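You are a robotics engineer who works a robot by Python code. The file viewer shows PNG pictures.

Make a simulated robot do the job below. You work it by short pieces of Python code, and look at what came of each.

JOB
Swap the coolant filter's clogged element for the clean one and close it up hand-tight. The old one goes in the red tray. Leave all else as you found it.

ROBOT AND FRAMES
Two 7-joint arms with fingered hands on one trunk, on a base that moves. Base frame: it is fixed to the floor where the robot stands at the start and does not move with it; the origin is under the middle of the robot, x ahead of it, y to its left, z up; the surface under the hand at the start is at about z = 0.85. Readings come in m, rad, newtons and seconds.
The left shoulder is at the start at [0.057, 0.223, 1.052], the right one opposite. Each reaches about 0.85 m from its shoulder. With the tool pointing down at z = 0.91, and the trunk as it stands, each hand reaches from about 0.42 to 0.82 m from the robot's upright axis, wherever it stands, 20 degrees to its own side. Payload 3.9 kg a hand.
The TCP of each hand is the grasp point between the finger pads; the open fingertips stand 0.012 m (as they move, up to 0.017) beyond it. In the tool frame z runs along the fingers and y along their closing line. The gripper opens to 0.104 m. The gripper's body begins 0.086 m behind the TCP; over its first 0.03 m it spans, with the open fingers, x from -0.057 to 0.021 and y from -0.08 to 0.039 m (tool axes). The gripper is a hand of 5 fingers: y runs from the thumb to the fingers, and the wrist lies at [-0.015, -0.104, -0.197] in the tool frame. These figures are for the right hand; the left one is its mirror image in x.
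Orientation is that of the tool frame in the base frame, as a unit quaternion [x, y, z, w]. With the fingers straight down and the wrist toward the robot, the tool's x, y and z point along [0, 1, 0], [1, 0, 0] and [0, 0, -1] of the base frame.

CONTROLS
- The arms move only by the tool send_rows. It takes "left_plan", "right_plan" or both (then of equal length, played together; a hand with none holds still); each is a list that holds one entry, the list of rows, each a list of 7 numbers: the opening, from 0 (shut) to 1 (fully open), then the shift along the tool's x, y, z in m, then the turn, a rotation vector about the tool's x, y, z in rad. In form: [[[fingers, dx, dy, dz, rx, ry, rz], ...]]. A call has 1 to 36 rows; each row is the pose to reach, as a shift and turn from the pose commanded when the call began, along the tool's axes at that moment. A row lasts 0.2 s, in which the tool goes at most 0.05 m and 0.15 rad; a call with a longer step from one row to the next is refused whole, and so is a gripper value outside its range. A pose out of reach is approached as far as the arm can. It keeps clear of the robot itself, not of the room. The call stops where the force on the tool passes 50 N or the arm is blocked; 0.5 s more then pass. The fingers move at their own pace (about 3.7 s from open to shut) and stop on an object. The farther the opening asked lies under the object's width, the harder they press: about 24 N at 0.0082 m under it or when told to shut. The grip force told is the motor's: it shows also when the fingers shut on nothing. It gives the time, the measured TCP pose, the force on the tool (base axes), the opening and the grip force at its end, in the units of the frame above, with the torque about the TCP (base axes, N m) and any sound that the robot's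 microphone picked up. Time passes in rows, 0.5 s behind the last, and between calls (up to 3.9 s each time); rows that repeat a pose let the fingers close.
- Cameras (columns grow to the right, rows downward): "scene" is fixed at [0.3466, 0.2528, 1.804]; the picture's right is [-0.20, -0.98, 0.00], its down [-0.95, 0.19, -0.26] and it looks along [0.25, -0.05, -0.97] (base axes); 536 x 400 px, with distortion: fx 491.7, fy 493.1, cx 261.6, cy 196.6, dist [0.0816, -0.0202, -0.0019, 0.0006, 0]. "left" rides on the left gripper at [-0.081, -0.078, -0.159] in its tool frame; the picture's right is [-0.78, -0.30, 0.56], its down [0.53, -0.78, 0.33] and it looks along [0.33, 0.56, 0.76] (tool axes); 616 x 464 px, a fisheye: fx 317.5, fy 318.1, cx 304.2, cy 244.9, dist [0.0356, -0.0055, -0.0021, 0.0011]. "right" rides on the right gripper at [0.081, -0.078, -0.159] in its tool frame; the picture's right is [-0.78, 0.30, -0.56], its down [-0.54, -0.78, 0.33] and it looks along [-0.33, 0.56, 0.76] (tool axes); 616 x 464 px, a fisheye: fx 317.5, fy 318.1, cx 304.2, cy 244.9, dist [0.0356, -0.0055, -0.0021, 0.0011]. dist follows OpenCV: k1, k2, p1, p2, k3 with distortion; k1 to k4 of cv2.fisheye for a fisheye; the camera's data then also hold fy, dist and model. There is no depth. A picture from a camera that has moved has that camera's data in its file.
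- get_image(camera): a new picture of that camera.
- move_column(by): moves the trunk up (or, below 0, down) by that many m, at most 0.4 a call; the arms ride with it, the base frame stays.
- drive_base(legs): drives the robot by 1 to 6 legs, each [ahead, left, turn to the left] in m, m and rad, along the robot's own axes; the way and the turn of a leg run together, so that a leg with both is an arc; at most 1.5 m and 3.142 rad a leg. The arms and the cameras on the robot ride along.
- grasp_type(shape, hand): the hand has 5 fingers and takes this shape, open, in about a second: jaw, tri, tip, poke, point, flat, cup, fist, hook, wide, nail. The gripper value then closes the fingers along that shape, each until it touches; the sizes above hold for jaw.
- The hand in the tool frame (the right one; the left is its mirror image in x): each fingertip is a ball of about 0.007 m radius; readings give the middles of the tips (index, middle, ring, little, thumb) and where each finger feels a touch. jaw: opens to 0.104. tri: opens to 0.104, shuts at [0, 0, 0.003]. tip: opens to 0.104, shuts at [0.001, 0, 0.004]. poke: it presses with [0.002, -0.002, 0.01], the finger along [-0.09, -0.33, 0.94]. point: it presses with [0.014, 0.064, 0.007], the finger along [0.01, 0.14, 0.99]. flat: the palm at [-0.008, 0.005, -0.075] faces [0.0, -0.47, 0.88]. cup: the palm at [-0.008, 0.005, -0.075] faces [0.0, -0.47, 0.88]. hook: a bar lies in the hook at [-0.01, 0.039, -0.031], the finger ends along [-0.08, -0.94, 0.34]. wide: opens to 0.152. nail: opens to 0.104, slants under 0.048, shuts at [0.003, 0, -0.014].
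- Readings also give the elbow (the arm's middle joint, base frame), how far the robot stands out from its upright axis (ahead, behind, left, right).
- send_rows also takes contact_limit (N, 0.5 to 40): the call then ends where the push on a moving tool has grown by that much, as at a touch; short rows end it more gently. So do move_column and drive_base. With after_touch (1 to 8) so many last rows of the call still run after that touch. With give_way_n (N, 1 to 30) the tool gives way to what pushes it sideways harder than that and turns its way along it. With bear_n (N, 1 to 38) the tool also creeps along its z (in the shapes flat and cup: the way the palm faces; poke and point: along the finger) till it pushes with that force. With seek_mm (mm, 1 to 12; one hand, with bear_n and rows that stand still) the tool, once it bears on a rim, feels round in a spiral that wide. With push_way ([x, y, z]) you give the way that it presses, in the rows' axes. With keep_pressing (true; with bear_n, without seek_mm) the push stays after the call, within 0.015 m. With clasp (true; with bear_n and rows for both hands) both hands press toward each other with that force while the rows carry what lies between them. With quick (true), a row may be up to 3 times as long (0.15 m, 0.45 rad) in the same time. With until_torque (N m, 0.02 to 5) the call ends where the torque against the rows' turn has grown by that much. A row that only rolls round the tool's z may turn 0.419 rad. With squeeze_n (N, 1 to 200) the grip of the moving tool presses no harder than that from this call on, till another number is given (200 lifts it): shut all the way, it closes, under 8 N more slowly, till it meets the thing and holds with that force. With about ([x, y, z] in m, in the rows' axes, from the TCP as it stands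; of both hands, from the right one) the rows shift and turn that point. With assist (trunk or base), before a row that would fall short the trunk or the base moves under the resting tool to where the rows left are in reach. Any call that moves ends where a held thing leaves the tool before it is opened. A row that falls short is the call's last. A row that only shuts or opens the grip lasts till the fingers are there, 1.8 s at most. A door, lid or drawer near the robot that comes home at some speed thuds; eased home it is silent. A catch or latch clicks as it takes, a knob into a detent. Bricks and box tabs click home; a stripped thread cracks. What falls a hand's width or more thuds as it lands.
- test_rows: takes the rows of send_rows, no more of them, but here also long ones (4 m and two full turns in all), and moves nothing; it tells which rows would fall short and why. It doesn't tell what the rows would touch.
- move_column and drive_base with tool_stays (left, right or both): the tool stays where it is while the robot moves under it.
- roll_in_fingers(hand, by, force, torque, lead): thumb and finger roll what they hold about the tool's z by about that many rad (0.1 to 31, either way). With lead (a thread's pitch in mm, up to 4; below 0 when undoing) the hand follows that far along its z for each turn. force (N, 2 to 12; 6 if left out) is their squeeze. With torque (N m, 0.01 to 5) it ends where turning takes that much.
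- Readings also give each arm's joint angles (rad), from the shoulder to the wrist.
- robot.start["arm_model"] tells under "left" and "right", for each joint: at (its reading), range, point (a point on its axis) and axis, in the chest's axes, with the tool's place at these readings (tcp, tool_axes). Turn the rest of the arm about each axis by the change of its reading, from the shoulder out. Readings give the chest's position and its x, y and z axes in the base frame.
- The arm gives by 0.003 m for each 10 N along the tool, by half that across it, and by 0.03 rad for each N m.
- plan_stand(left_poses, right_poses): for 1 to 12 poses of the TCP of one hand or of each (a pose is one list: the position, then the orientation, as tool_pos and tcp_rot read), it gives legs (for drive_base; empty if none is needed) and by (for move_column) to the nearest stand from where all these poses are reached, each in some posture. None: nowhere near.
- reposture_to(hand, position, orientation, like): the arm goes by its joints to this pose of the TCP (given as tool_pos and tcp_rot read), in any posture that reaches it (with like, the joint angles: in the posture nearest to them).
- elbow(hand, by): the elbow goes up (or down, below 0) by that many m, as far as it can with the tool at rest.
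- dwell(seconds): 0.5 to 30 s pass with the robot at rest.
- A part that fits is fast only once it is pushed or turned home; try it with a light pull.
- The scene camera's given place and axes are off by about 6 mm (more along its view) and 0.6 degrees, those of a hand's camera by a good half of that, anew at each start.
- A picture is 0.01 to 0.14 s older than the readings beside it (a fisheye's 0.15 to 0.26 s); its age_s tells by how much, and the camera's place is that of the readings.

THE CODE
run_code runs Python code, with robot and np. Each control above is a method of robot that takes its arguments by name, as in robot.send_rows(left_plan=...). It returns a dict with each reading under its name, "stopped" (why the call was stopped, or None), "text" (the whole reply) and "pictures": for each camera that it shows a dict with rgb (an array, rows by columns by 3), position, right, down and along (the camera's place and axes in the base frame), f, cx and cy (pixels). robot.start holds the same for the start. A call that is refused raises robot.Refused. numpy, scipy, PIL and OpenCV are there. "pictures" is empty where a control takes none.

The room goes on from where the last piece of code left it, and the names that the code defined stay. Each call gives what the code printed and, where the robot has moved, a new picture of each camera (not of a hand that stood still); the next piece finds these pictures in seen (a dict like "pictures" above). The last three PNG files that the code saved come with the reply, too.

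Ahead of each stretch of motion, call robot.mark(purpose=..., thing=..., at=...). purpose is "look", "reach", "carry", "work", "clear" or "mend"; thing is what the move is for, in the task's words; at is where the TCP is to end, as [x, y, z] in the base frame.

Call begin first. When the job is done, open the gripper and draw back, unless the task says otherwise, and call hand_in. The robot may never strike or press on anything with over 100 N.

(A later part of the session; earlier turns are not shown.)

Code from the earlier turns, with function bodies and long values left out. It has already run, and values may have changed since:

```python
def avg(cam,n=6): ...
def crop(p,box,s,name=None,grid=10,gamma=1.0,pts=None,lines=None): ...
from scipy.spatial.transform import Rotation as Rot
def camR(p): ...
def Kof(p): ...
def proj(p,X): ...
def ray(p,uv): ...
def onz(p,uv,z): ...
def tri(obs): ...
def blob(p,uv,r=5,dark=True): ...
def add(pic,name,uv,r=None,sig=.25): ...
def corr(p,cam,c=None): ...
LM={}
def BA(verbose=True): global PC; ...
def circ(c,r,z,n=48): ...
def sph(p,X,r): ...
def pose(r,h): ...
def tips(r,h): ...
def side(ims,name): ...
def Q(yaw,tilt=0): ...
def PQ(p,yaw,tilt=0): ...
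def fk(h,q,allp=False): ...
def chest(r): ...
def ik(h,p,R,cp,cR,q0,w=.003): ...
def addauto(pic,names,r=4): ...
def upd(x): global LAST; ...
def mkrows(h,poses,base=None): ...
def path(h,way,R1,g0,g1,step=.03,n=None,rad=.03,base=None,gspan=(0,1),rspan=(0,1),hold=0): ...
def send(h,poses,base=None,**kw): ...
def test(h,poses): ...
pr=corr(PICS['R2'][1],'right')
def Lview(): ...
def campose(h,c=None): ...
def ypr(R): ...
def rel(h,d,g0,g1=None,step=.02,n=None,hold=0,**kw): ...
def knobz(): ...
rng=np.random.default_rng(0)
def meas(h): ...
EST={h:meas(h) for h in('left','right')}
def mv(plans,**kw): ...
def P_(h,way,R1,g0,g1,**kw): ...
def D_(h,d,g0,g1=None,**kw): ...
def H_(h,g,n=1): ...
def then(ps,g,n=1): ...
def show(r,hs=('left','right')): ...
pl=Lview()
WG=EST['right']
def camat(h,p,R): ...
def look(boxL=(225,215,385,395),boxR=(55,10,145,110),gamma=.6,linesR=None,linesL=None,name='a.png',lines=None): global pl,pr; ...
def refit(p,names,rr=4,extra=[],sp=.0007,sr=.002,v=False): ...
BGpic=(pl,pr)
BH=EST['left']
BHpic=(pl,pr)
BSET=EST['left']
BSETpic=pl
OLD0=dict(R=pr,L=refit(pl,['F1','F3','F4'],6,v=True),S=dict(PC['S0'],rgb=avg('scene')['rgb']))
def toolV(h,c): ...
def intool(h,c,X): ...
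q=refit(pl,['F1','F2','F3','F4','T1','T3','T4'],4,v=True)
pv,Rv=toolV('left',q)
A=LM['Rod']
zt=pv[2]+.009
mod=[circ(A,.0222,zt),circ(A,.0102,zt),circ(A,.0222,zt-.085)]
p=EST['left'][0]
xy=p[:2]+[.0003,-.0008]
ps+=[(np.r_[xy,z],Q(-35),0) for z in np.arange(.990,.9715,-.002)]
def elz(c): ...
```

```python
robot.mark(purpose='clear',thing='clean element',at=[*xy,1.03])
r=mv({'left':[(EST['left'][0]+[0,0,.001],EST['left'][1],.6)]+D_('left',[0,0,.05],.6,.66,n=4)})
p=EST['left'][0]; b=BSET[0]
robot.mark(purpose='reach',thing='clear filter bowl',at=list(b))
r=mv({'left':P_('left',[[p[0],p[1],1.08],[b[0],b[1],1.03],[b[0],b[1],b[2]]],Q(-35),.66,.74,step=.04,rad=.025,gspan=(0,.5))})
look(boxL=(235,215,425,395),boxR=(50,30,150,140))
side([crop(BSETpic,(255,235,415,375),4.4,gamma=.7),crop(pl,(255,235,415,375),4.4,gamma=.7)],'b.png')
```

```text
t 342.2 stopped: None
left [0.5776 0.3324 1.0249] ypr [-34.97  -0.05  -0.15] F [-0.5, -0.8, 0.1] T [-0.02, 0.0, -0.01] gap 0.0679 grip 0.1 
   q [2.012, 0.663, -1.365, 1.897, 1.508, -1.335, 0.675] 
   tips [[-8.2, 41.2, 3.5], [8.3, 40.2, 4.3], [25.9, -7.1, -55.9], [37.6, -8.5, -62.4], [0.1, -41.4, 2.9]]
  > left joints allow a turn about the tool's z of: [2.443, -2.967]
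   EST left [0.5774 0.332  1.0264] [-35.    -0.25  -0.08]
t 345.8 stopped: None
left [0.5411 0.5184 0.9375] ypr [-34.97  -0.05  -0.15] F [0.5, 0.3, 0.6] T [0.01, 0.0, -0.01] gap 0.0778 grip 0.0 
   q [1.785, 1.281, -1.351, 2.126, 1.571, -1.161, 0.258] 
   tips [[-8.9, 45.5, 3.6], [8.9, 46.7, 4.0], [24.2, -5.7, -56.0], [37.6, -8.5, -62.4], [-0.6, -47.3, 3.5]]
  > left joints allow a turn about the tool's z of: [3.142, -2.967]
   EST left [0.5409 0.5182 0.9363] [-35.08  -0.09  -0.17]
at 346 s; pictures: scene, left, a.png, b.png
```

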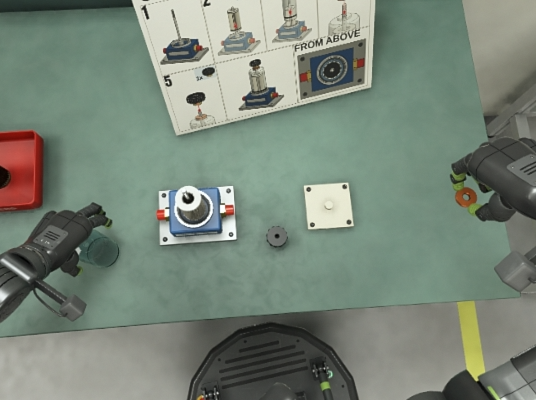

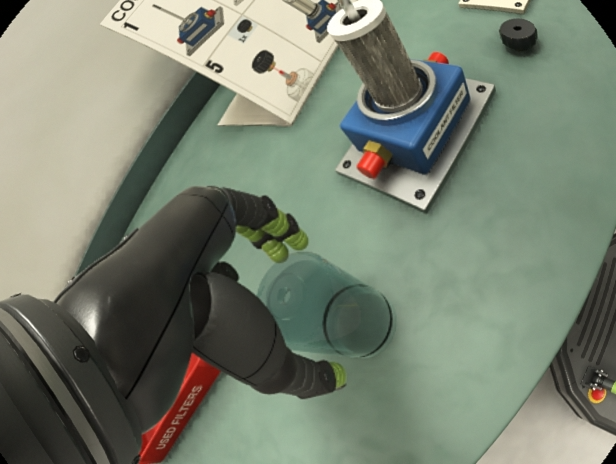

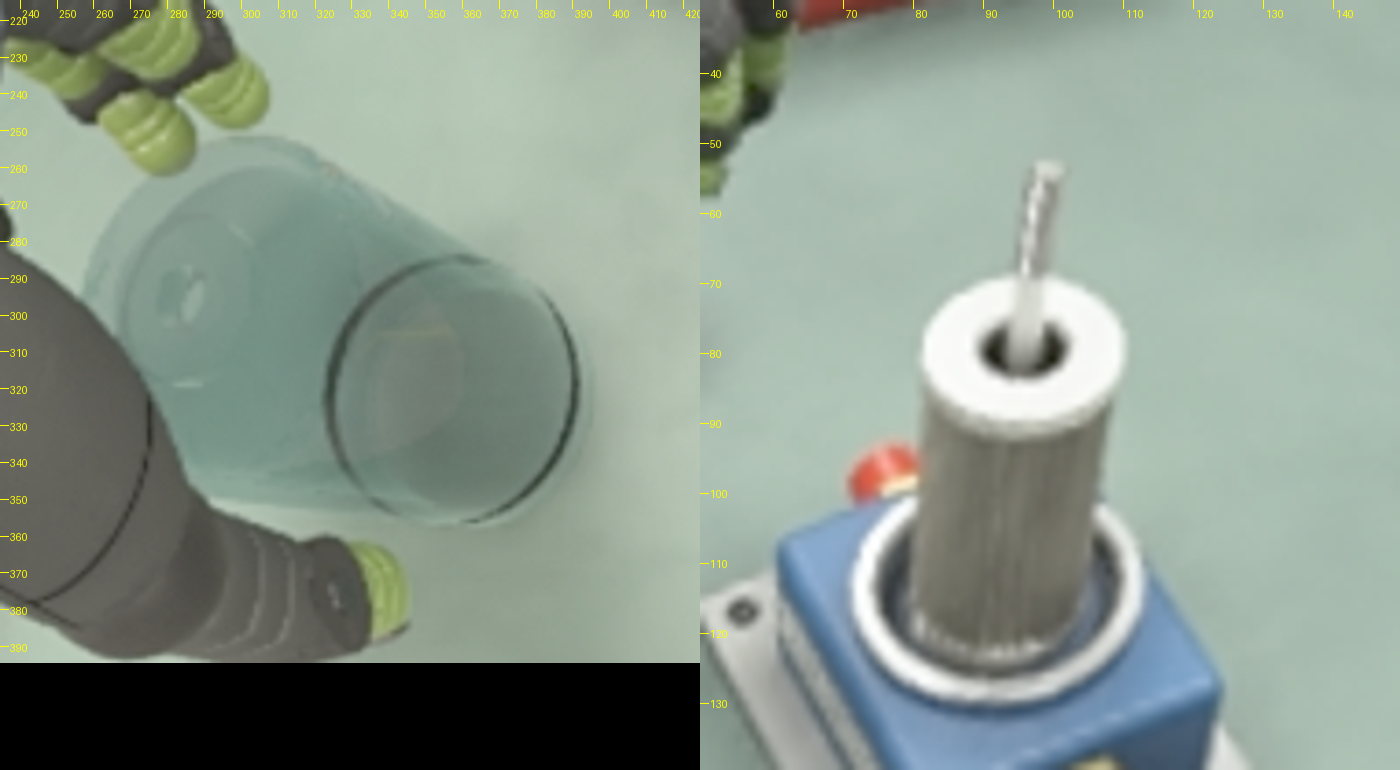

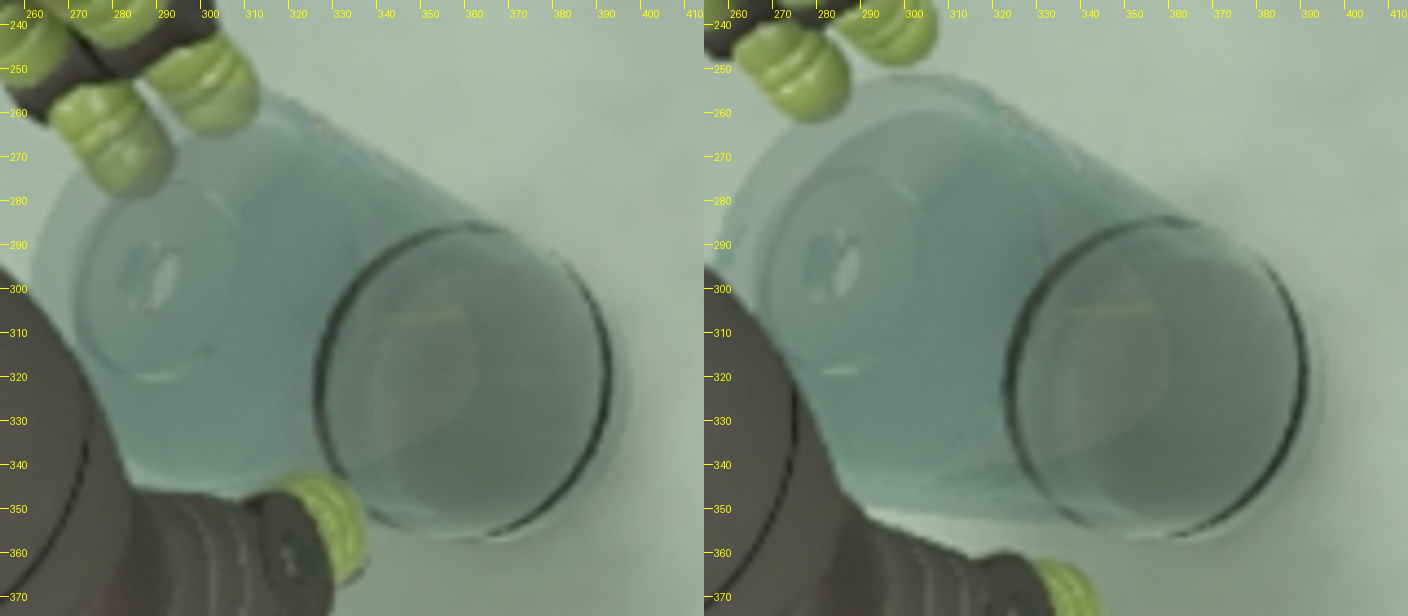

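```python
r=mv({'left':then(D_('left',[0,.0005,.0045],.74,.66,n=2),0,3)},squeeze_n=16)
p=EST['left'][0]; AXB=BH[0][:2].copy(); print(AXB)
robot.mark(purpose='carry',thing='clear filter bowl (over the element)',at=[*AXB,.996])
ps=P_('left',[[p[0],p[1],1.05],[.55,.46,1.165],[*AXB,1.165],[*AXB,1.095]],Q(-35),0,0,step=.035,rad=.025)
print(len(ps),test('left',ps).split('\n')[0])
r=mv({'left':ps}); look(boxL=(245,225,445,405),boxR=(55,0,155,135))
```

```text
t 348.6 stopped: None
left [0.5411 0.5183 0.942 ] ypr [-34.97  -0.05  -0.15] F [-0.4, -1.4, -0.8] T [-0.04, 0.01, 0.0] gap 0.0487 grip 16.3 
   q [1.792, 1.278, -1.344, 2.121, 1.581, -1.171, 0.257] 
   tips [[-9.7, 31.3, 3.2], [9.1, 31.6, 4.1], [24.2, -7.0, -64.6], [36.0, -6.9, -68.7], [0.4, -33.7, 3.1]]
  > left_mean force: [0.12, 0.05, -0.19]
  > left_touch: [[-0.0079, 0.0266, 0.0035], [0.0076, 0.0271, 0.0034], -, -, [-0.0009, -0.0286, 0.0031]]
  > left joints allow a turn about the tool's z of: [3.142, -2.967]
   EST left [0.541  0.5184 0.9412] [-35.09  -0.13  -0.16]
[0.5764 0.3328]
19 every row is in reach
t 353.6 stopped: None
left [0.5773 0.3313 1.096 ] ypr [-34.97   0.2    0.11] F [-0.9, 0.5, -0.8] T [0.01, 0.01, 0.02] gap 0.0487 grip 16.1 
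   q [2.143, 0.607, -1.321, 1.747, 1.642, -1.436, 0.604] 
   tips [[-9.7, 31.3, 3.2], [9.1, 31.6, 4.1], [24.8, -3.5, -66.2], [37.0, -6.0, -71.4], [0.4, -33.7, 3.1]]
  > left_touch: [[-0.0078, 0.0269, 0.0038], [0.008, 0.0267, 0.004], -, -, [0.0003, -0.0287, 0.0033]]
  > left joints allow a turn about the tool's z of: [1.92, -2.443]
   EST left [0.5767 0.3325 1.0953] [-35.     0.07   0.03]
at 354 s; pictures: scene, left, a.png
```

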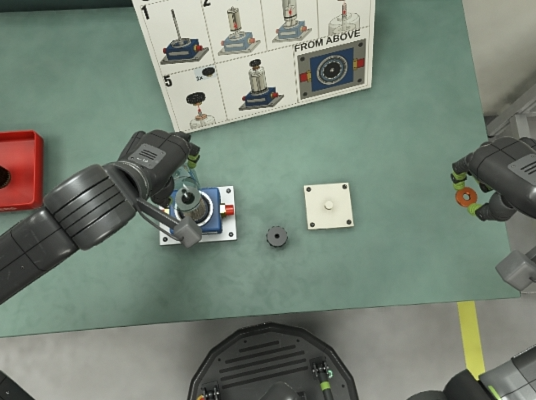

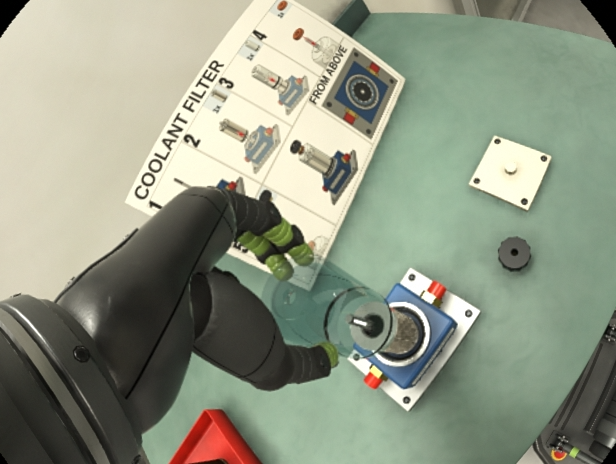

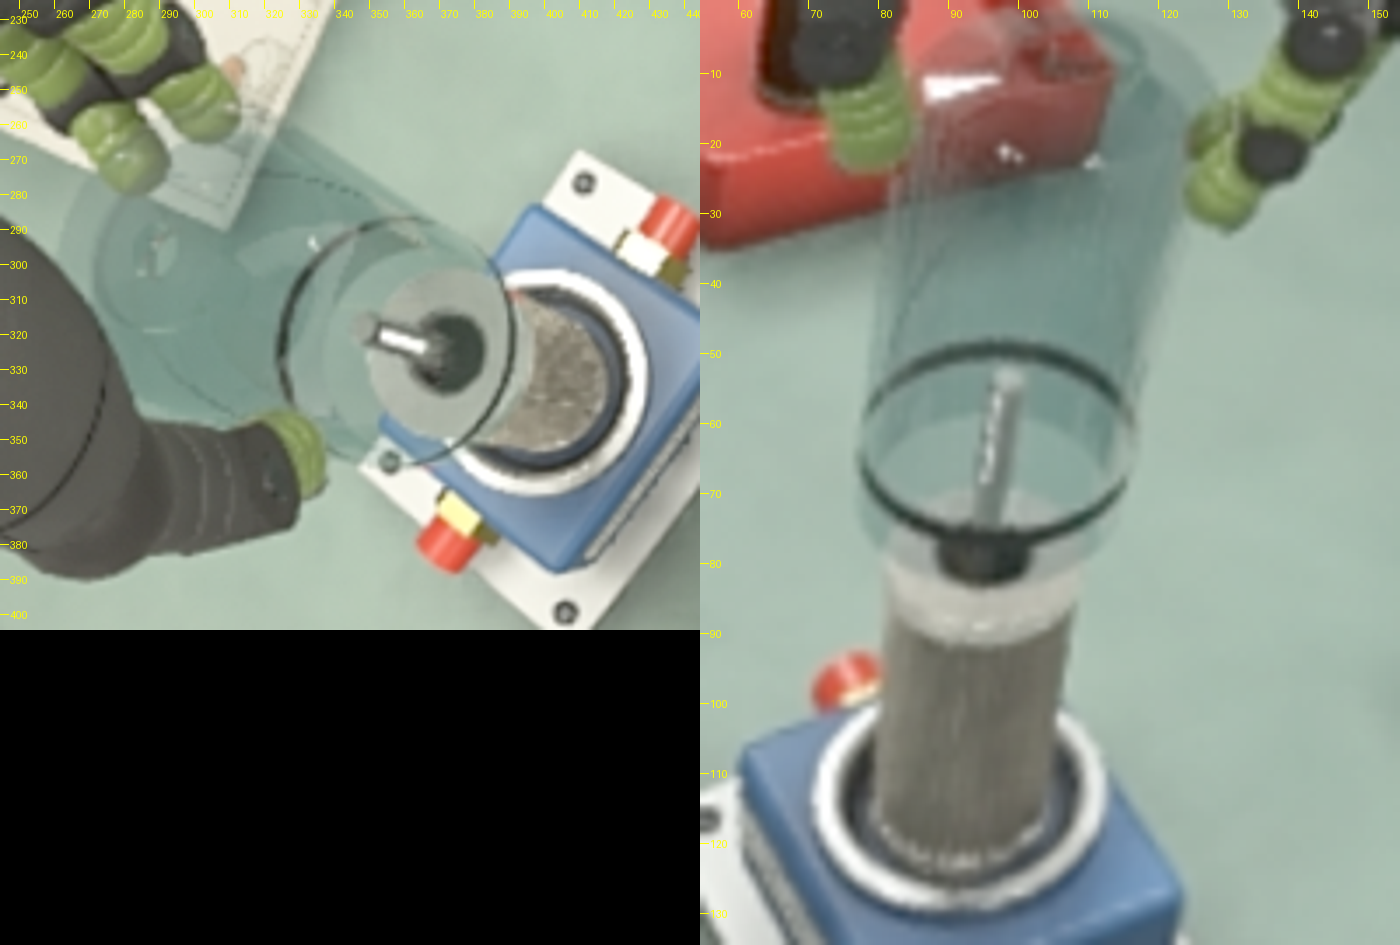

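```python
from scipy import ndimage as ni
from scipy.optimize import minimize
def samp(g,uv): return ni.map_coordinates(g,[uv[:,1],uv[:,0]],order=1)
def ridge(c,s=1.0):
    g=c['rgb'].astype(float).mean(2); return ni.gaussian_filter(g,s*.7)-ni.gaussian_filter(g,s*2.5)
def fitring(cams,x0,r=None,fixz=False):
    G=[ridge(c) for c in cams]
    def f(x):
        x=x/1000; return sum(np.clip(samp(g,proj(c,circ(x,r or x[3],x0[2] if fixz else x[2],120))),-25,10).mean() for g,c in zip(G,cams))
    best=min((minimize(f,np.array(x0)*1000+d,method='Nelder-Mead',options=dict(initial_simplex=np.array(x0)*1000+d+np.vstack([np.zeros(4),np.eye(4)*.8]),xatol=.02)) for d in rng.normal(0,1,(8,4))*[1,1,1,.4]),key=lambda s:s.fun)
    return best.x/1000,best.fun
q=refit(pl,['F1','F2','F4','T1','T3','T4'],4,v=True); pv,Rv=toolV('left',q); print(pv,ypr(Rv),A)
o,fv=fitring([q,pr],[.578,.332,1.011,.0285]); print(o,fv,'in tool',intool('left',q,o[:3]))
qb=refit(BSETpic,['F1','F3','F4'],6); pb,Rb=toolV('left',qb); ob,_=fitring([qb],[*pb[:2],pb[2]+o[2]-pv[2],o[3]],r=o[3],fixz=True); ob[2]=pb[2]+o[2]-pv[2]; print('before',intool('left',qb,ob[:3]))
mod=[circ(o,o[3],o[2]),circ(A,.0222,.9885)]
side([crop(q,(310,270,410,370),7,lines=[proj(q,m) for m in mod]),crop(pr,(70,35,125,100),11,lines=[proj(pr,m) for m in mod])],'a.png')
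def enh(c,box,s,**k):
    a=c['rgb'].astype(float); sub=a[box[1]:box[3],box[0]:box[2]]; m=np.median(sub,(0,1)); a=np.clip((a-m)*5+128,0,255).astype(np.uint8); return crop(a,box,s,**k)
side([enh(BHpic[0],(265,272,315,325),9),enh(BSETpic,(265,272,315,325),9),enh(avg('left',10),(265,272,315,325),9)],'b.png')
```

```text
refit 6 [ 0.0001 -0.0002 -0.0002  0.001   0.0014  0.0006] [-0.03 -0.05 -0.11  0.12 -0.04 -0.06 -0.01 -0.04  0.14  0.05  0.12 -0.06]
[0.5772 0.3323 1.0959] [-35.09   0.2   -0.  ] [0.5766 0.3323 1.0366]
[0.5764 0.3336 1.0201 0.0288] -36.808938896544504 in tool [ 0.0006 -0.0012  0.0758]
before [-0.0011 -0.0013  0.0758]
at 354 s; pictures: a.png, b.png
```

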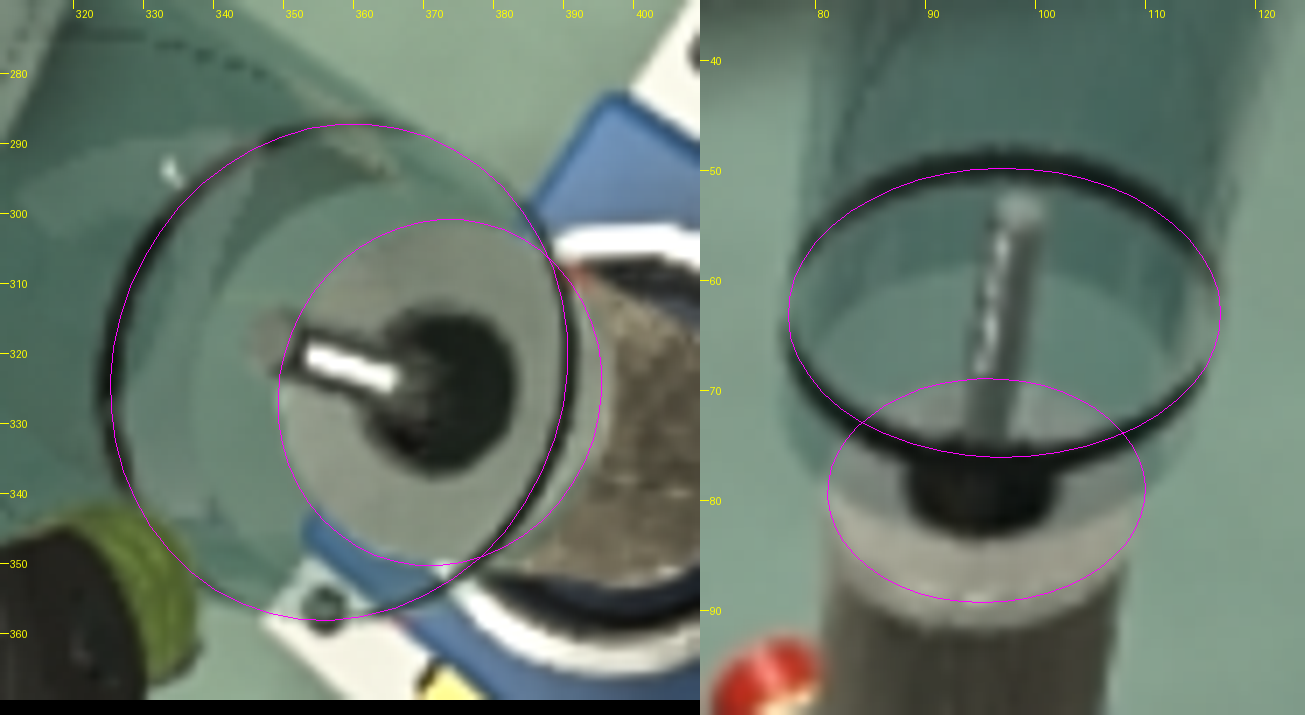

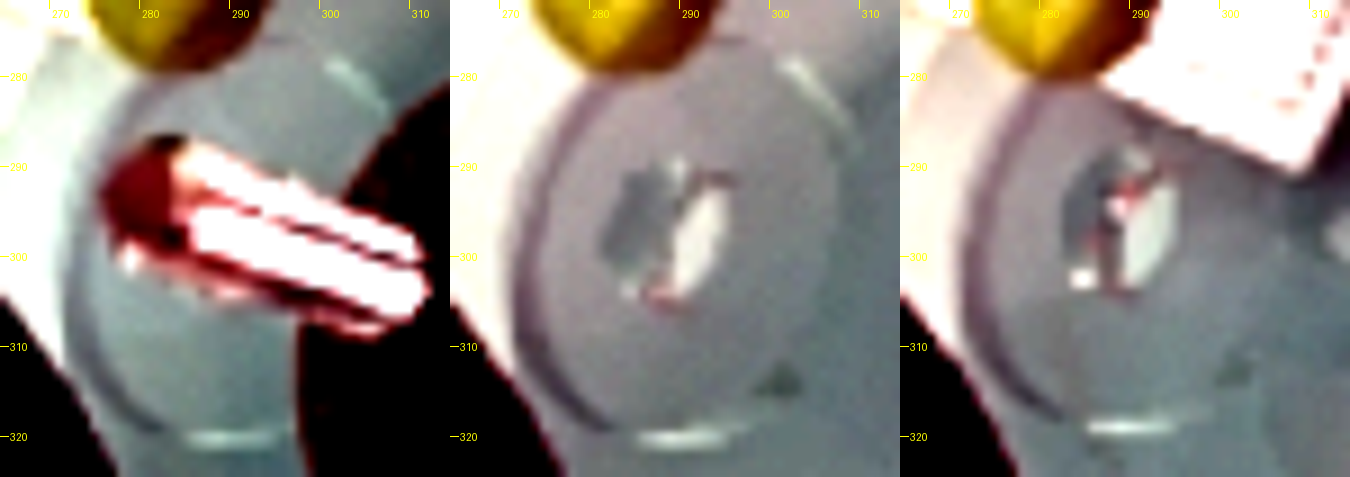

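```python
def ontoolz(h,uv,z):
    c0=camat(h,[0,0,0],Rot.identity()); return onz(c0,uv,z)
hole=ontoolz('left',(288.5,296.3),-.0175); hb=ontoolz('left',(288.5,297.4),-.0175); ring=intool('left',q,o[:3]); print(hole,hb,ring)
axis=Rv.apply(hole-ring); axis/=np.linalg.norm(axis); dR=Rot.from_rotvec(np.cross(axis,[0,0,1.])); print('tilt',np.degrees(dR.as_rotvec()))
Rn=dR*Rv; want=np.r_[A[:2]-Rn.apply(hole)[:2],1.036]; d=want-pv; print(d)
p=EST['left'][0]; R1=dR*EST['left'][1]
ps=P_('left',[[*(p+d)[:2],p[2]-.012],p+d],R1,0,0,step=.012,rad=.004,rspan=(0,.2),n=9)
r=mv({'left':ps},contact_limit=4); look(boxL=(255,245,415,385),boxR=(55,20,145,135))
```

```text
[-0.0009 -0.0002 -0.0175] [-0.0007 -0.0008 -0.0175] [ 0.0006 -0.0012  0.0758]
tilt [-1.2083 -0.0902  0.    ]
[ 0.      0.0004 -0.0599]
t 356.6 stopped: None
left [0.5753 0.3344 1.0347] ypr [-34.97  -0.3   -0.41] F [0.9, 0.0, -1.8] T [0.0, -0.03, 0.01] gap 0.0484 grip 16.2 
   q [2.028, 0.668, -1.356, 1.888, 1.532, -1.342, 0.668] 
   tips [[-9.7, 31.3, 3.2], [8.0, 30.9, 3.4], [24.8, -3.5, -66.2], [37.0, -6.0, -71.4], [0.4, -33.7, 3.1]]
  > left_touch: [[-0.0081, 0.0268, 0.0044], [0.007, 0.0273, 0.0039], -, -, [-0.0009, -0.029, 0.0034]]
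  > left joints allow a turn about the tool's z of: [2.269, -2.793]
   EST left [0.5764 0.3334 1.035 ] [-34.99  -0.58  -0.76]
at 357 s; pictures: scene, left, a.png
```

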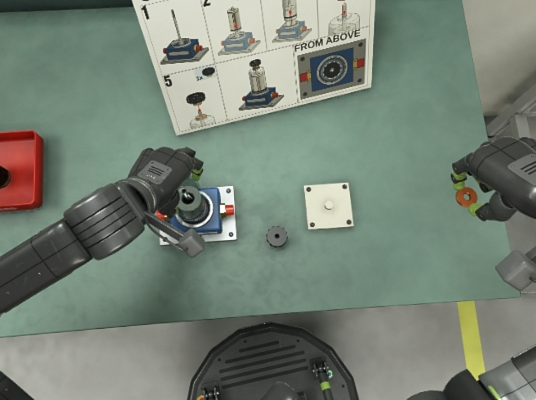

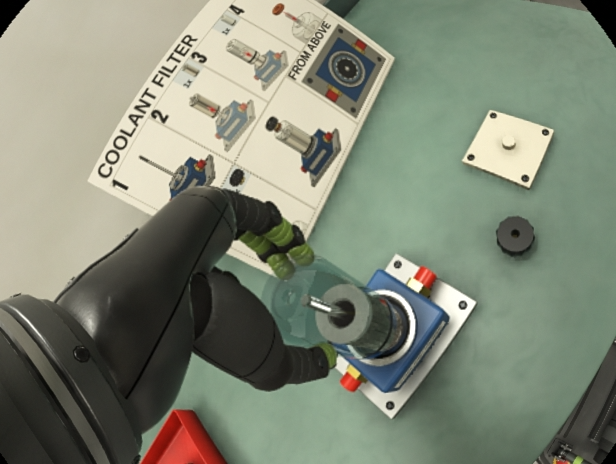

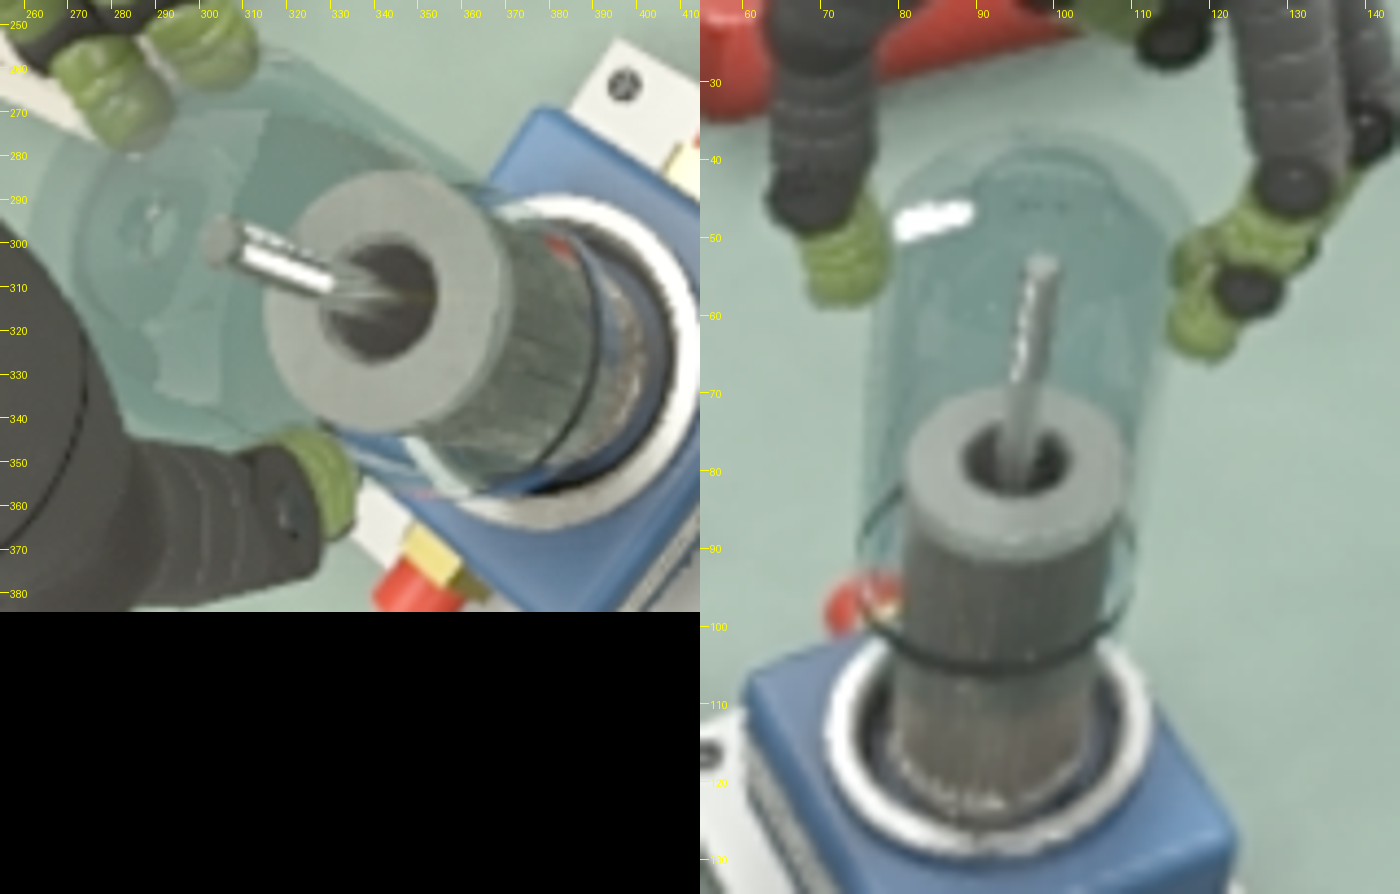

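```python
q=refit(pl,['F1','F2','F4','T1','T3','T4'],5,extra=[(A,np.array([305.2,300.3]))],v=True); pv,Rv=toolV('left',q); print(pv,ypr(Rv))
rodv=onz(q,(305.2,300.3),A[2]); hw=pv+Rv.apply(hole); print('rod',rodv,'hole',hw,'d',rodv-hw, 'R view',proj(pr,hw),proj(pr,np.r_[A[:2],hw[2]]))
o,fv=fitring([q,pr],[*(pv+Rv.apply(ring)),.0288]); print('ring',o,fv)
side([enh(avg('left',10),(265,272,325,325),11,pts=proj(q,[hw,np.r_[rodv[:2],hw[2]],rodv])),enh(avg('right',10),(75,30,125,70),14,pts=proj(pr,[hw,A]))],'a.png')
```

```text
refit 7 [-0.0018 -0.0014 -0.0007 -0.0009  0.0031  0.002 ] [-0.    0.23 -0.04  0.15  0.22 -0.01 -0.03  0.02  0.15 -0.07  0.03 -0.01 -0.22 -0.26]
[0.5769 0.3341 1.0354] [-35.14  -0.24  -0.59]
rod [0.5763 0.3324 1.0366] hole [0.5762 0.3337 1.0529] d [ 0.0001 -0.0013 -0.0163] R view [[100.0405  44.3763]] [[100.735   44.8231]]
ring [0.5757 0.3348 0.9586 0.0289] -16.37555994980047
at 357 s; pictures: a.png
```

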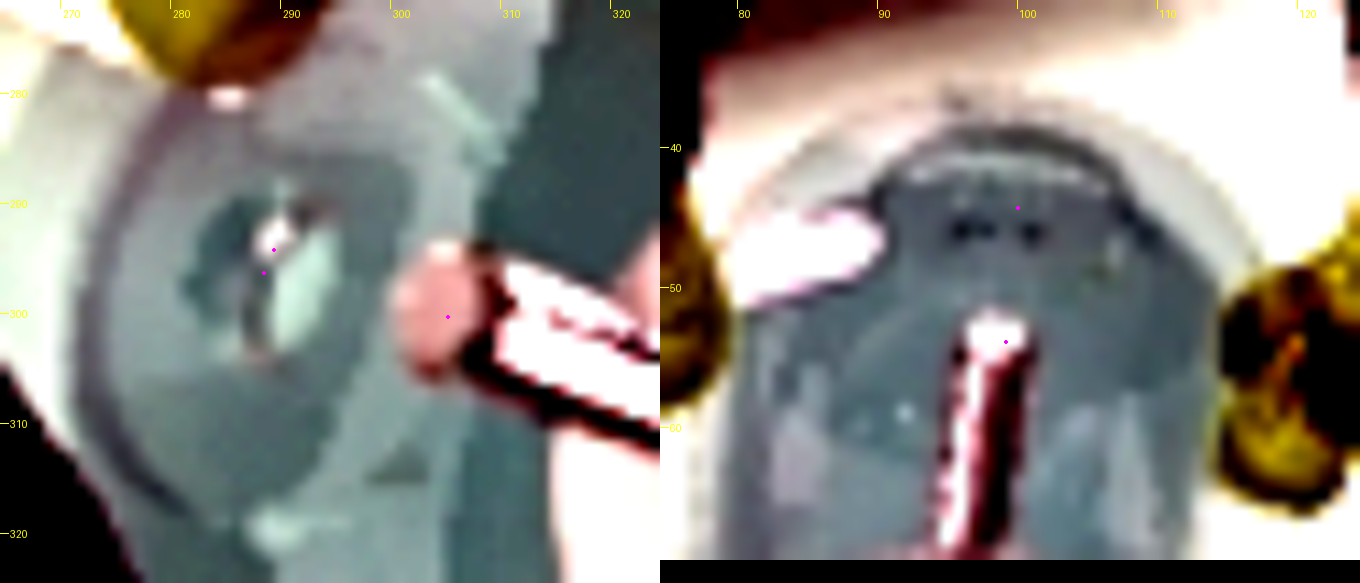

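```python
p=EST['left'][0]; xy=p[:2]+[.0008,-.0015]; R1=Rot.from_euler('x',-.4,degrees=True)*EST['left'][1]
ps=[(np.r_[xy,z],R1,0) for z in np.r_[p[2]-.001,np.arange(p[2]-.003,.989,-.0025)]]
r=mv({'left':ps},contact_limit=5); look(boxL=(225,225,415,395),boxR=(55,20,145,135))
```

```text
t 361.0 stopped: stopped in row 19 (left hand): the force on the tool changed by as much as was asked; the commanded pose now lies on the row's line, as far along as the tool got
left [0.5773 0.3325 0.9976] ypr [-34.97  -0.55  -0.93] F [-0.2, 1.0, 2.4] T [-0.02, 0.0, 0.0] gap 0.0478 grip 15.5 
   q [1.972, 0.691, -1.401, 1.943, 1.463, -1.272, 0.7] 
   tips [[-9.7, 31.3, 3.2], [8.0, 30.9, 3.4], [24.8, -3.5, -66.2], [37.0, -6.0, -71.4], [-1.2, -34.3, 2.9]]
  > left_touch: [[-0.0086, 0.027, 0.0046], [0.0073, 0.0264, 0.0038], -, -, [-0.0008, -0.0284, 0.0026]]
  > left joints allow a turn about the tool's z of: [2.967, -2.967]
   EST left [0.578  0.3327 0.9967] [-35.05  -0.55  -0.91]
at 361 s; pictures: scene, left, a.png
```

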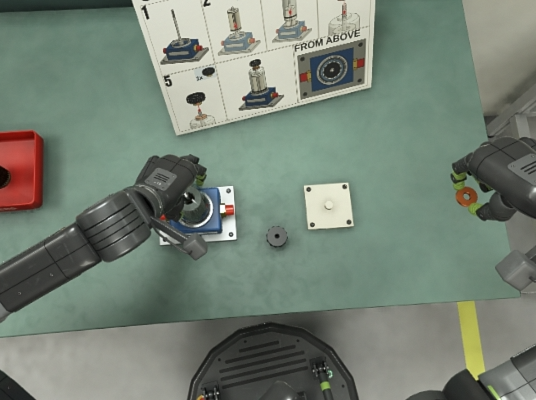

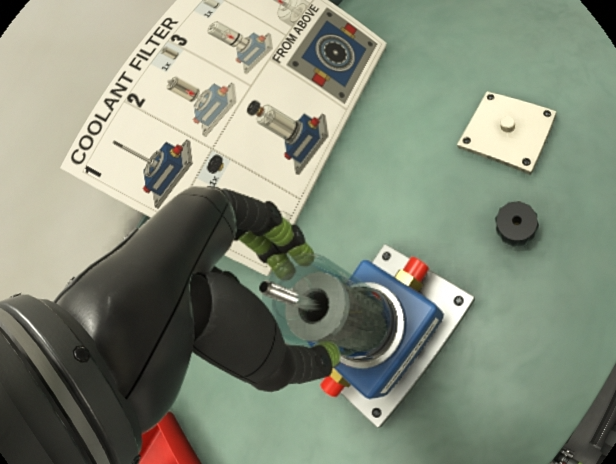

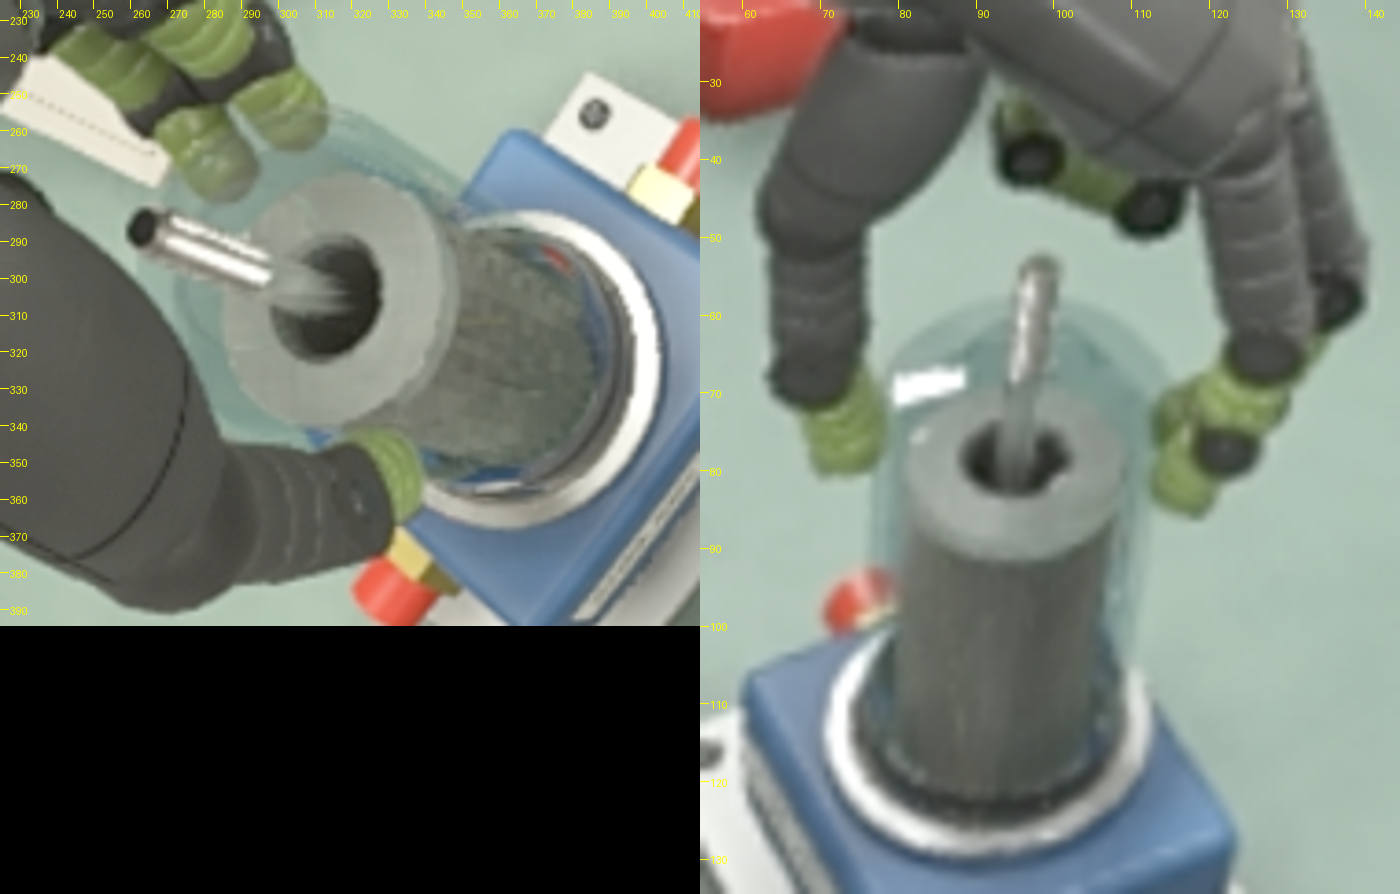

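```python
robot.mark(purpose='work',thing='clear filter bowl (press home)',at=[*xy,.996])
r=mv({'left':H_('left',0,5)},bear_n=10); look(boxL=(225,225,415,395),boxR=(55,20,145,135))
mod=[circ(A,.0288,.921)]
side([crop(BGpic[1],(65,50,125,135),11,gamma=.7),crop(pr,(65,50,125,135),11,gamma=.7)],'b.png')
print(proj(BGpic[1],A),proj(pr,A))
```

```text
t 362.1 stopped: None
left [0.5785 0.3318 0.9959] ypr [-35.07  -0.96  -0.89] F [-1.0, 0.3, 9.3] T [0.0, 0.05, 0.02] gap 0.0478 grip 15.8 
   q [1.967, 0.691, -1.403, 1.944, 1.456, -1.269, 0.703] 
   tips [[-9.0, 31.0, 3.5], [7.7, 30.2, 3.9], [24.8, -3.5, -66.2], [37.0, -6.0, -71.4], [-1.2, -34.3, 2.9]]
  > left_mean force: [0.1, 0.0, 6.54]
  > left_touch: [[-0.0097, 0.0266, 0.0042], [0.0067, 0.0256, 0.0038], -, -, [-0.0014, -0.0298, 0.0028]]
  > left joints allow a turn about the tool's z of: [3.142, -2.967]
   EST left [0.5784 0.332  0.9961] [-35.09  -0.89  -0.88]
[[99.204  53.9779]] [[99.2925 53.8376]]
at 362 s; pictures: scene, a.png, b.png
```

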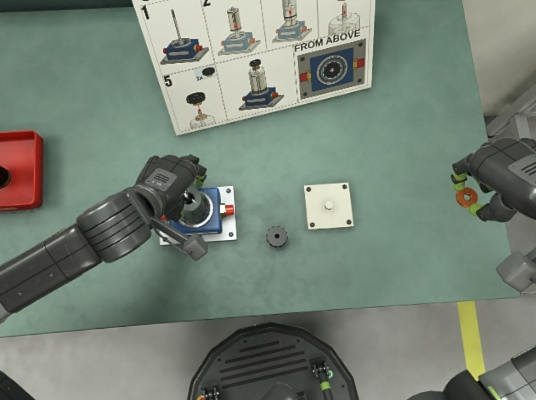

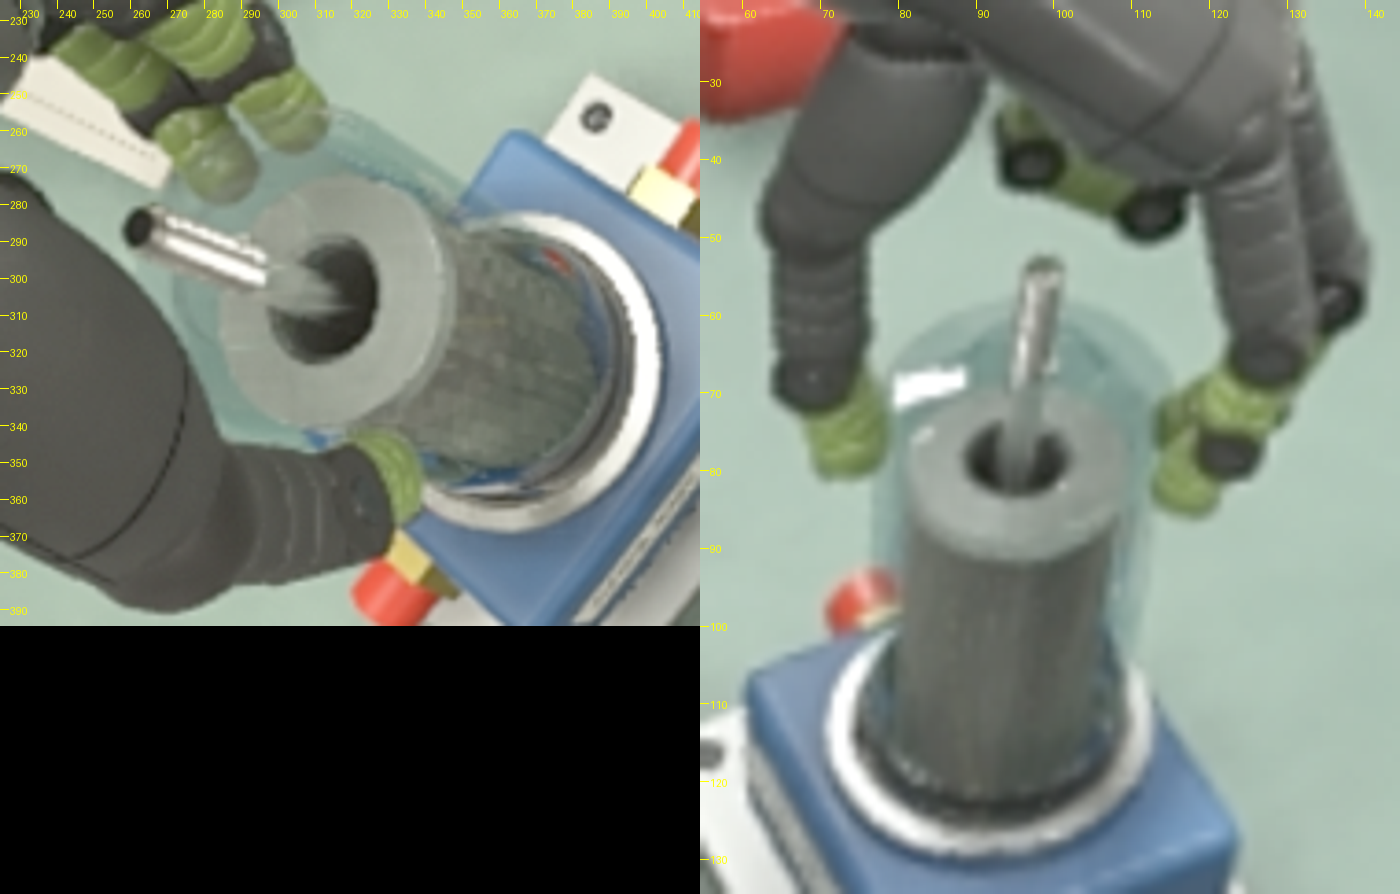

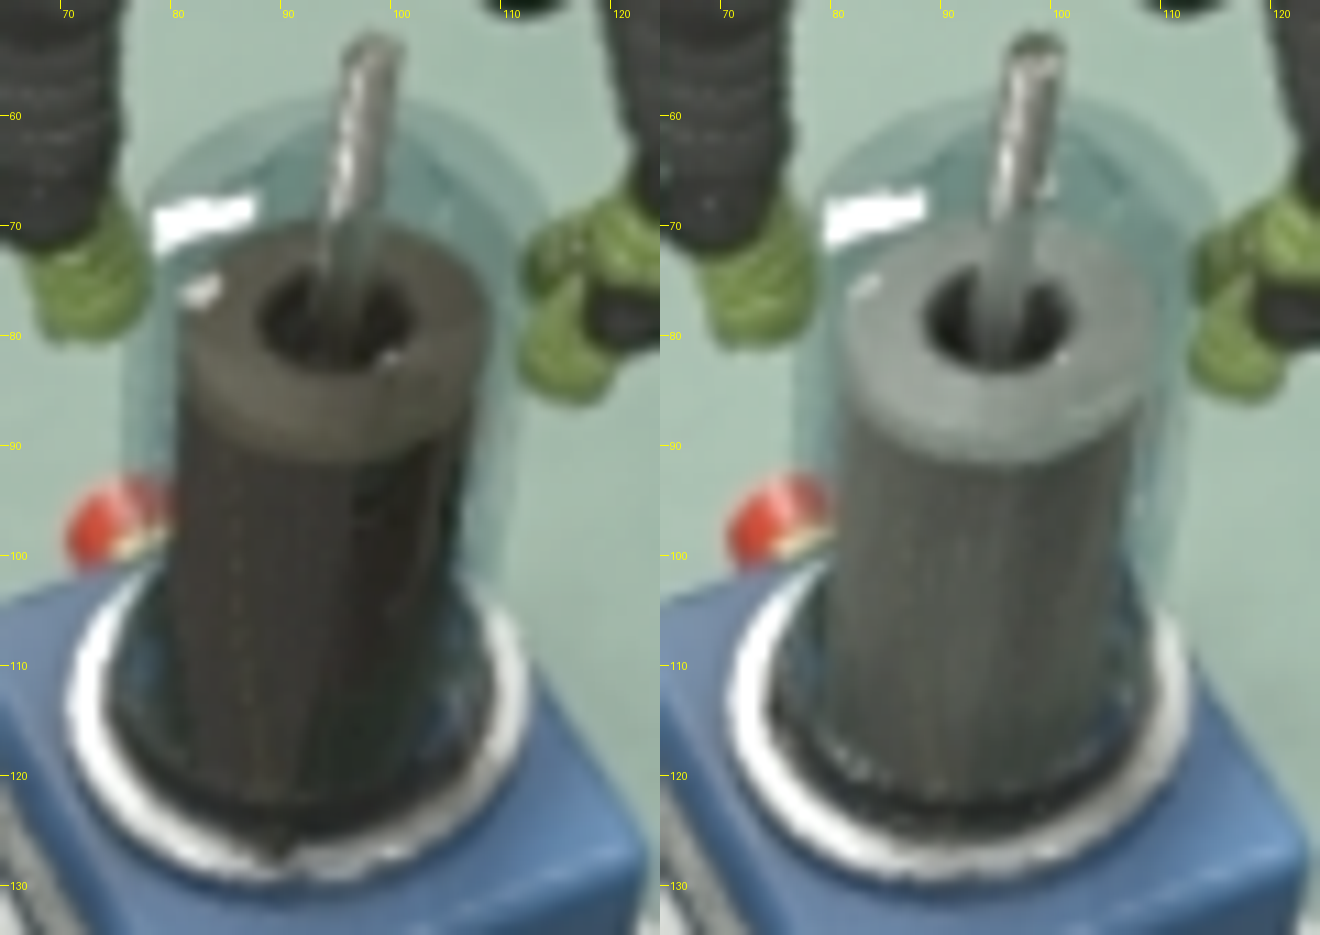

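```python
cp,cR=chest(r); qL=np.array(r['left_joint angles'])
for p in([.55,.57,1.03],[.58,.57,1.05],[.60,.57,1.07],[.55,.58,1.07],[.52,.58,1.0]):
    for yaw in(-45,-60,-70):
        q_,e=ik('left',p,Q(yaw),cp,cR,qL); c=camat('left',p,Q(yaw)); d=A-c['position']
        print(p,yaw,q_.round(2),round(e,4),proj(c,[[.577,.333,z] for z in(.9,1.036,1.07)]).round(0).tolist(),d.round(2))
```

```text
[0.55, 0.57, 1.03] -45 [ 1.95  1.26 -1.28  1.82  1.89 -1.4  -0.15] 0.0001 [[417.0, 122.0], [369.0, 31.0], [351.0, 1.0]] [ 0.14 -0.24 -0.15]
[0.55, 0.57, 1.03] -60 [ 1.9   1.21 -1.23  1.71  2.02 -1.47 -0.45] 0.0001 [[369.0, 132.0], [311.0, 53.0], [291.0, 28.0]] [ 0.14 -0.26 -0.15]
[0.55, 0.57, 1.03] -70 [ 1.89  1.17 -1.22  1.64  2.09 -1.54 -0.63] 0.0001 [[341.0, 144.0], [277.0, 72.0], [256.0, 50.0]] [ 0.13 -0.28 -0.15]
[0.58, 0.57, 1.05] -45 [ 1.98  1.16 -1.27  1.68  1.88 -1.44 -0.19] 0.0001 [[445.0, 133.0], [408.0, 42.0], [393.0, 12.0]] [ 0.11 -0.24 -0.17]
[0.58, 0.57, 1.05] -60 [ 1.94  1.11 -1.24  1.56  2.   -1.52 -0.48] 0.0001 [[397.0, 136.0], [348.0, 57.0], [330.0, 31.0]] [ 0.11 -0.26 -0.17]
[0.58, 0.57, 1.05] -70 [ 1.94  1.07 -1.24  1.48  2.07 -1.59 -0.66] 0.0001 [[368.0, 145.0], [312.0, 72.0], [293.0, 49.0]] [ 0.1  -0.28 -0.17]
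[0.6, 0.57, 1.07] -45 [ 2.02  1.08 -1.28  1.56  1.87 -1.48 -0.22] 0.0001 [[464.0, 143.0], [436.0, 57.0], [424.0, 27.0]] [ 0.09 -0.24 -0.19]
[0.6, 0.57, 1.07] -60 [ 1.99  1.03 -1.26  1.44  2.   -1.56 -0.51] 0.0001 [[417.0, 143.0], [375.0, 65.0], [360.0, 39.0]] [ 0.09 -0.26 -0.19]
[0.6, 0.57, 1.07] -70 [ 1.99  0.99 -1.27  1.35  2.07 -1.63 -0.69] 0.0001 [[387.0, 148.0], [339.0, 77.0], [322.0, 54.0]] [ 0.08 -0.28 -0.19]
[0.55, 0.58, 1.07] -45 [ 2.04  1.22 -1.27  1.73  1.92 -1.5  -0.17] 0.0001 [[427.0, 135.0], [389.0, 55.0], [375.0, 29.0]] [ 0.14 -0.25 -0.19]
[0.55, 0.58, 1.07] -60 [ 2.01  1.17 -1.24  1.62  2.05 -1.57 -0.45] 0.0001 [[382.0, 144.0], [333.0, 73.0], [316.0, 51.0]] [ 0.14 -0.27 -0.19]
[0.55, 0.58, 1.07] -70 [ 2.    1.13 -1.25  1.54  2.12 -1.63 -0.63] 0.0001 [[353.0, 155.0], [299.0, 91.0], [281.0, 71.0]] [ 0.13 -0.29 -0.19]
[0.52, 0.58, 1.0] -45 [ 1.92  1.39 -1.31  1.96  1.9  -1.33 -0.17] 0.0001 [[387.0, 100.0], [329.0, 7.0], [308.0, -21.0]] [ 0.17 -0.25 -0.12]
[0.52, 0.58, 1.0] -60 [ 1.87  1.34 -1.26  1.85  2.03 -1.4  -0.47] 0.0001 [[338.0, 117.0], [271.0, 38.0], [249.0, 14.0]] [ 0.17 -0.27 -0.12]
[0.52, 0.58, 1.0] -70 [ 1.84  1.3  -1.24  1.78  2.11 -1.48 -0.65] 0.0001 [[309.0, 134.0], [238.0, 63.0], [215.0, 41.0]] [ 0.16 -0.29 -0.12]
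at 362 s; pictures: none, as the robot has not moved
```

```python
LP=np.array([.60,.57,1.06])
robot.mark(purpose='clear',thing='clear filter bowl',at=list(LP))
r=mv({'left':[(EST['left'][0]+[0,0,.002],EST['left'][1],.72)]+D_('left',[0,0,.04],.72,n=3)})
EST['left']=meas('left'); EST['right']=meas('right'); p=EST['left'][0]; w=WG[0]
robot.mark(purpose='carry',thing='sealing washer (onto the rod)',at=[w[0],w[1],1.021])
a=P_('left',[[p[0],p[1],1.08],LP],Q(-50),.72,.72,step=.045,rad=.022,rspan=(.15,1))
b=P_('right',[[.56,.28,1.09],[w[0],w[1],1.075],[w[0],w[1],1.048]],Q(35),0,0,step=.04,rad=.03)
print(len(a),len(b))
r=mv({'left':a,'right':b})
```

```text
t 363.4 stopped: None
left [0.5793 0.3327 1.0315] ypr [-34.97  -0.6   -0.83] F [-0.8, 0.6, 0.0] T [-0.02, -0.01, 0.01] gap 0.0749 grip 0.2 
   q [2.019, 0.665, -1.358, 1.88, 1.527, -1.33, 0.665] 
   tips [[-8.9, 43.7, 4.1], [7.9, 44.7, 4.5], [25.2, -6.9, -60.0], [37.3, -7.7, -64.7], [-1.3, -44.7, 4.0]]
  > left joints allow a turn about the tool's z of: [2.269, -2.793]
   EST left [0.5801 0.3324 1.0308] [-35.05  -0.57  -0.87]
10 17
t 367.9 stopped: None
left [0.5969 0.5704 1.059 ] ypr [-49.87  -0.32  -0.12] F [0.1, -1.0, -0.5] T [0.02, 0.01, 0.01] gap 0.0757 grip 0.0 
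   q [1.953, 1.082, -1.21, 1.574, 1.894, -1.499, -0.284] 
   tips [[-8.9, 43.7, 4.1], [7.9, 45.1, 4.3], [25.5, -6.7, -55.1], [37.2, -9.1, -62.5], [-0.1, -46.2, 3.5]]
right [0.5779 0.3352 1.048 ] ypr [34.87  0.36 -0.06] F [-0.4, -0.6, 0.5] T [0.01, 0.0, 0.01] gap 0.023 grip 5.3 
   q [2.087, 0.291, -1.388, 1.669, -1.674, 1.375, -2.297] 
   tips [[1.6, 16.0, 3.5], [-8.7, -2.6, -57.1], [-24.4, -4.1, -63.8], [-37.0, -6.0, -69.0], [-0.2, -20.3, 2.1]]
  > right_touch: [[0.0007, 0.0109, 0.0031], -, -, -, [-0.0002, -0.0142, 0.0036]]
  > left joints allow a turn about the tool's z of: [1.222, -3.142]
  > right joints allow a turn about the tool's z of: [1.745, -0.524]
   EST left [0.599  0.5701 1.0596] [-49.97  -0.11  -0.05]
   EST right [0.5764 0.3339 1.0481] [35.   0.1 -0. ]
at 368 s; pictures: scene, right, left
```

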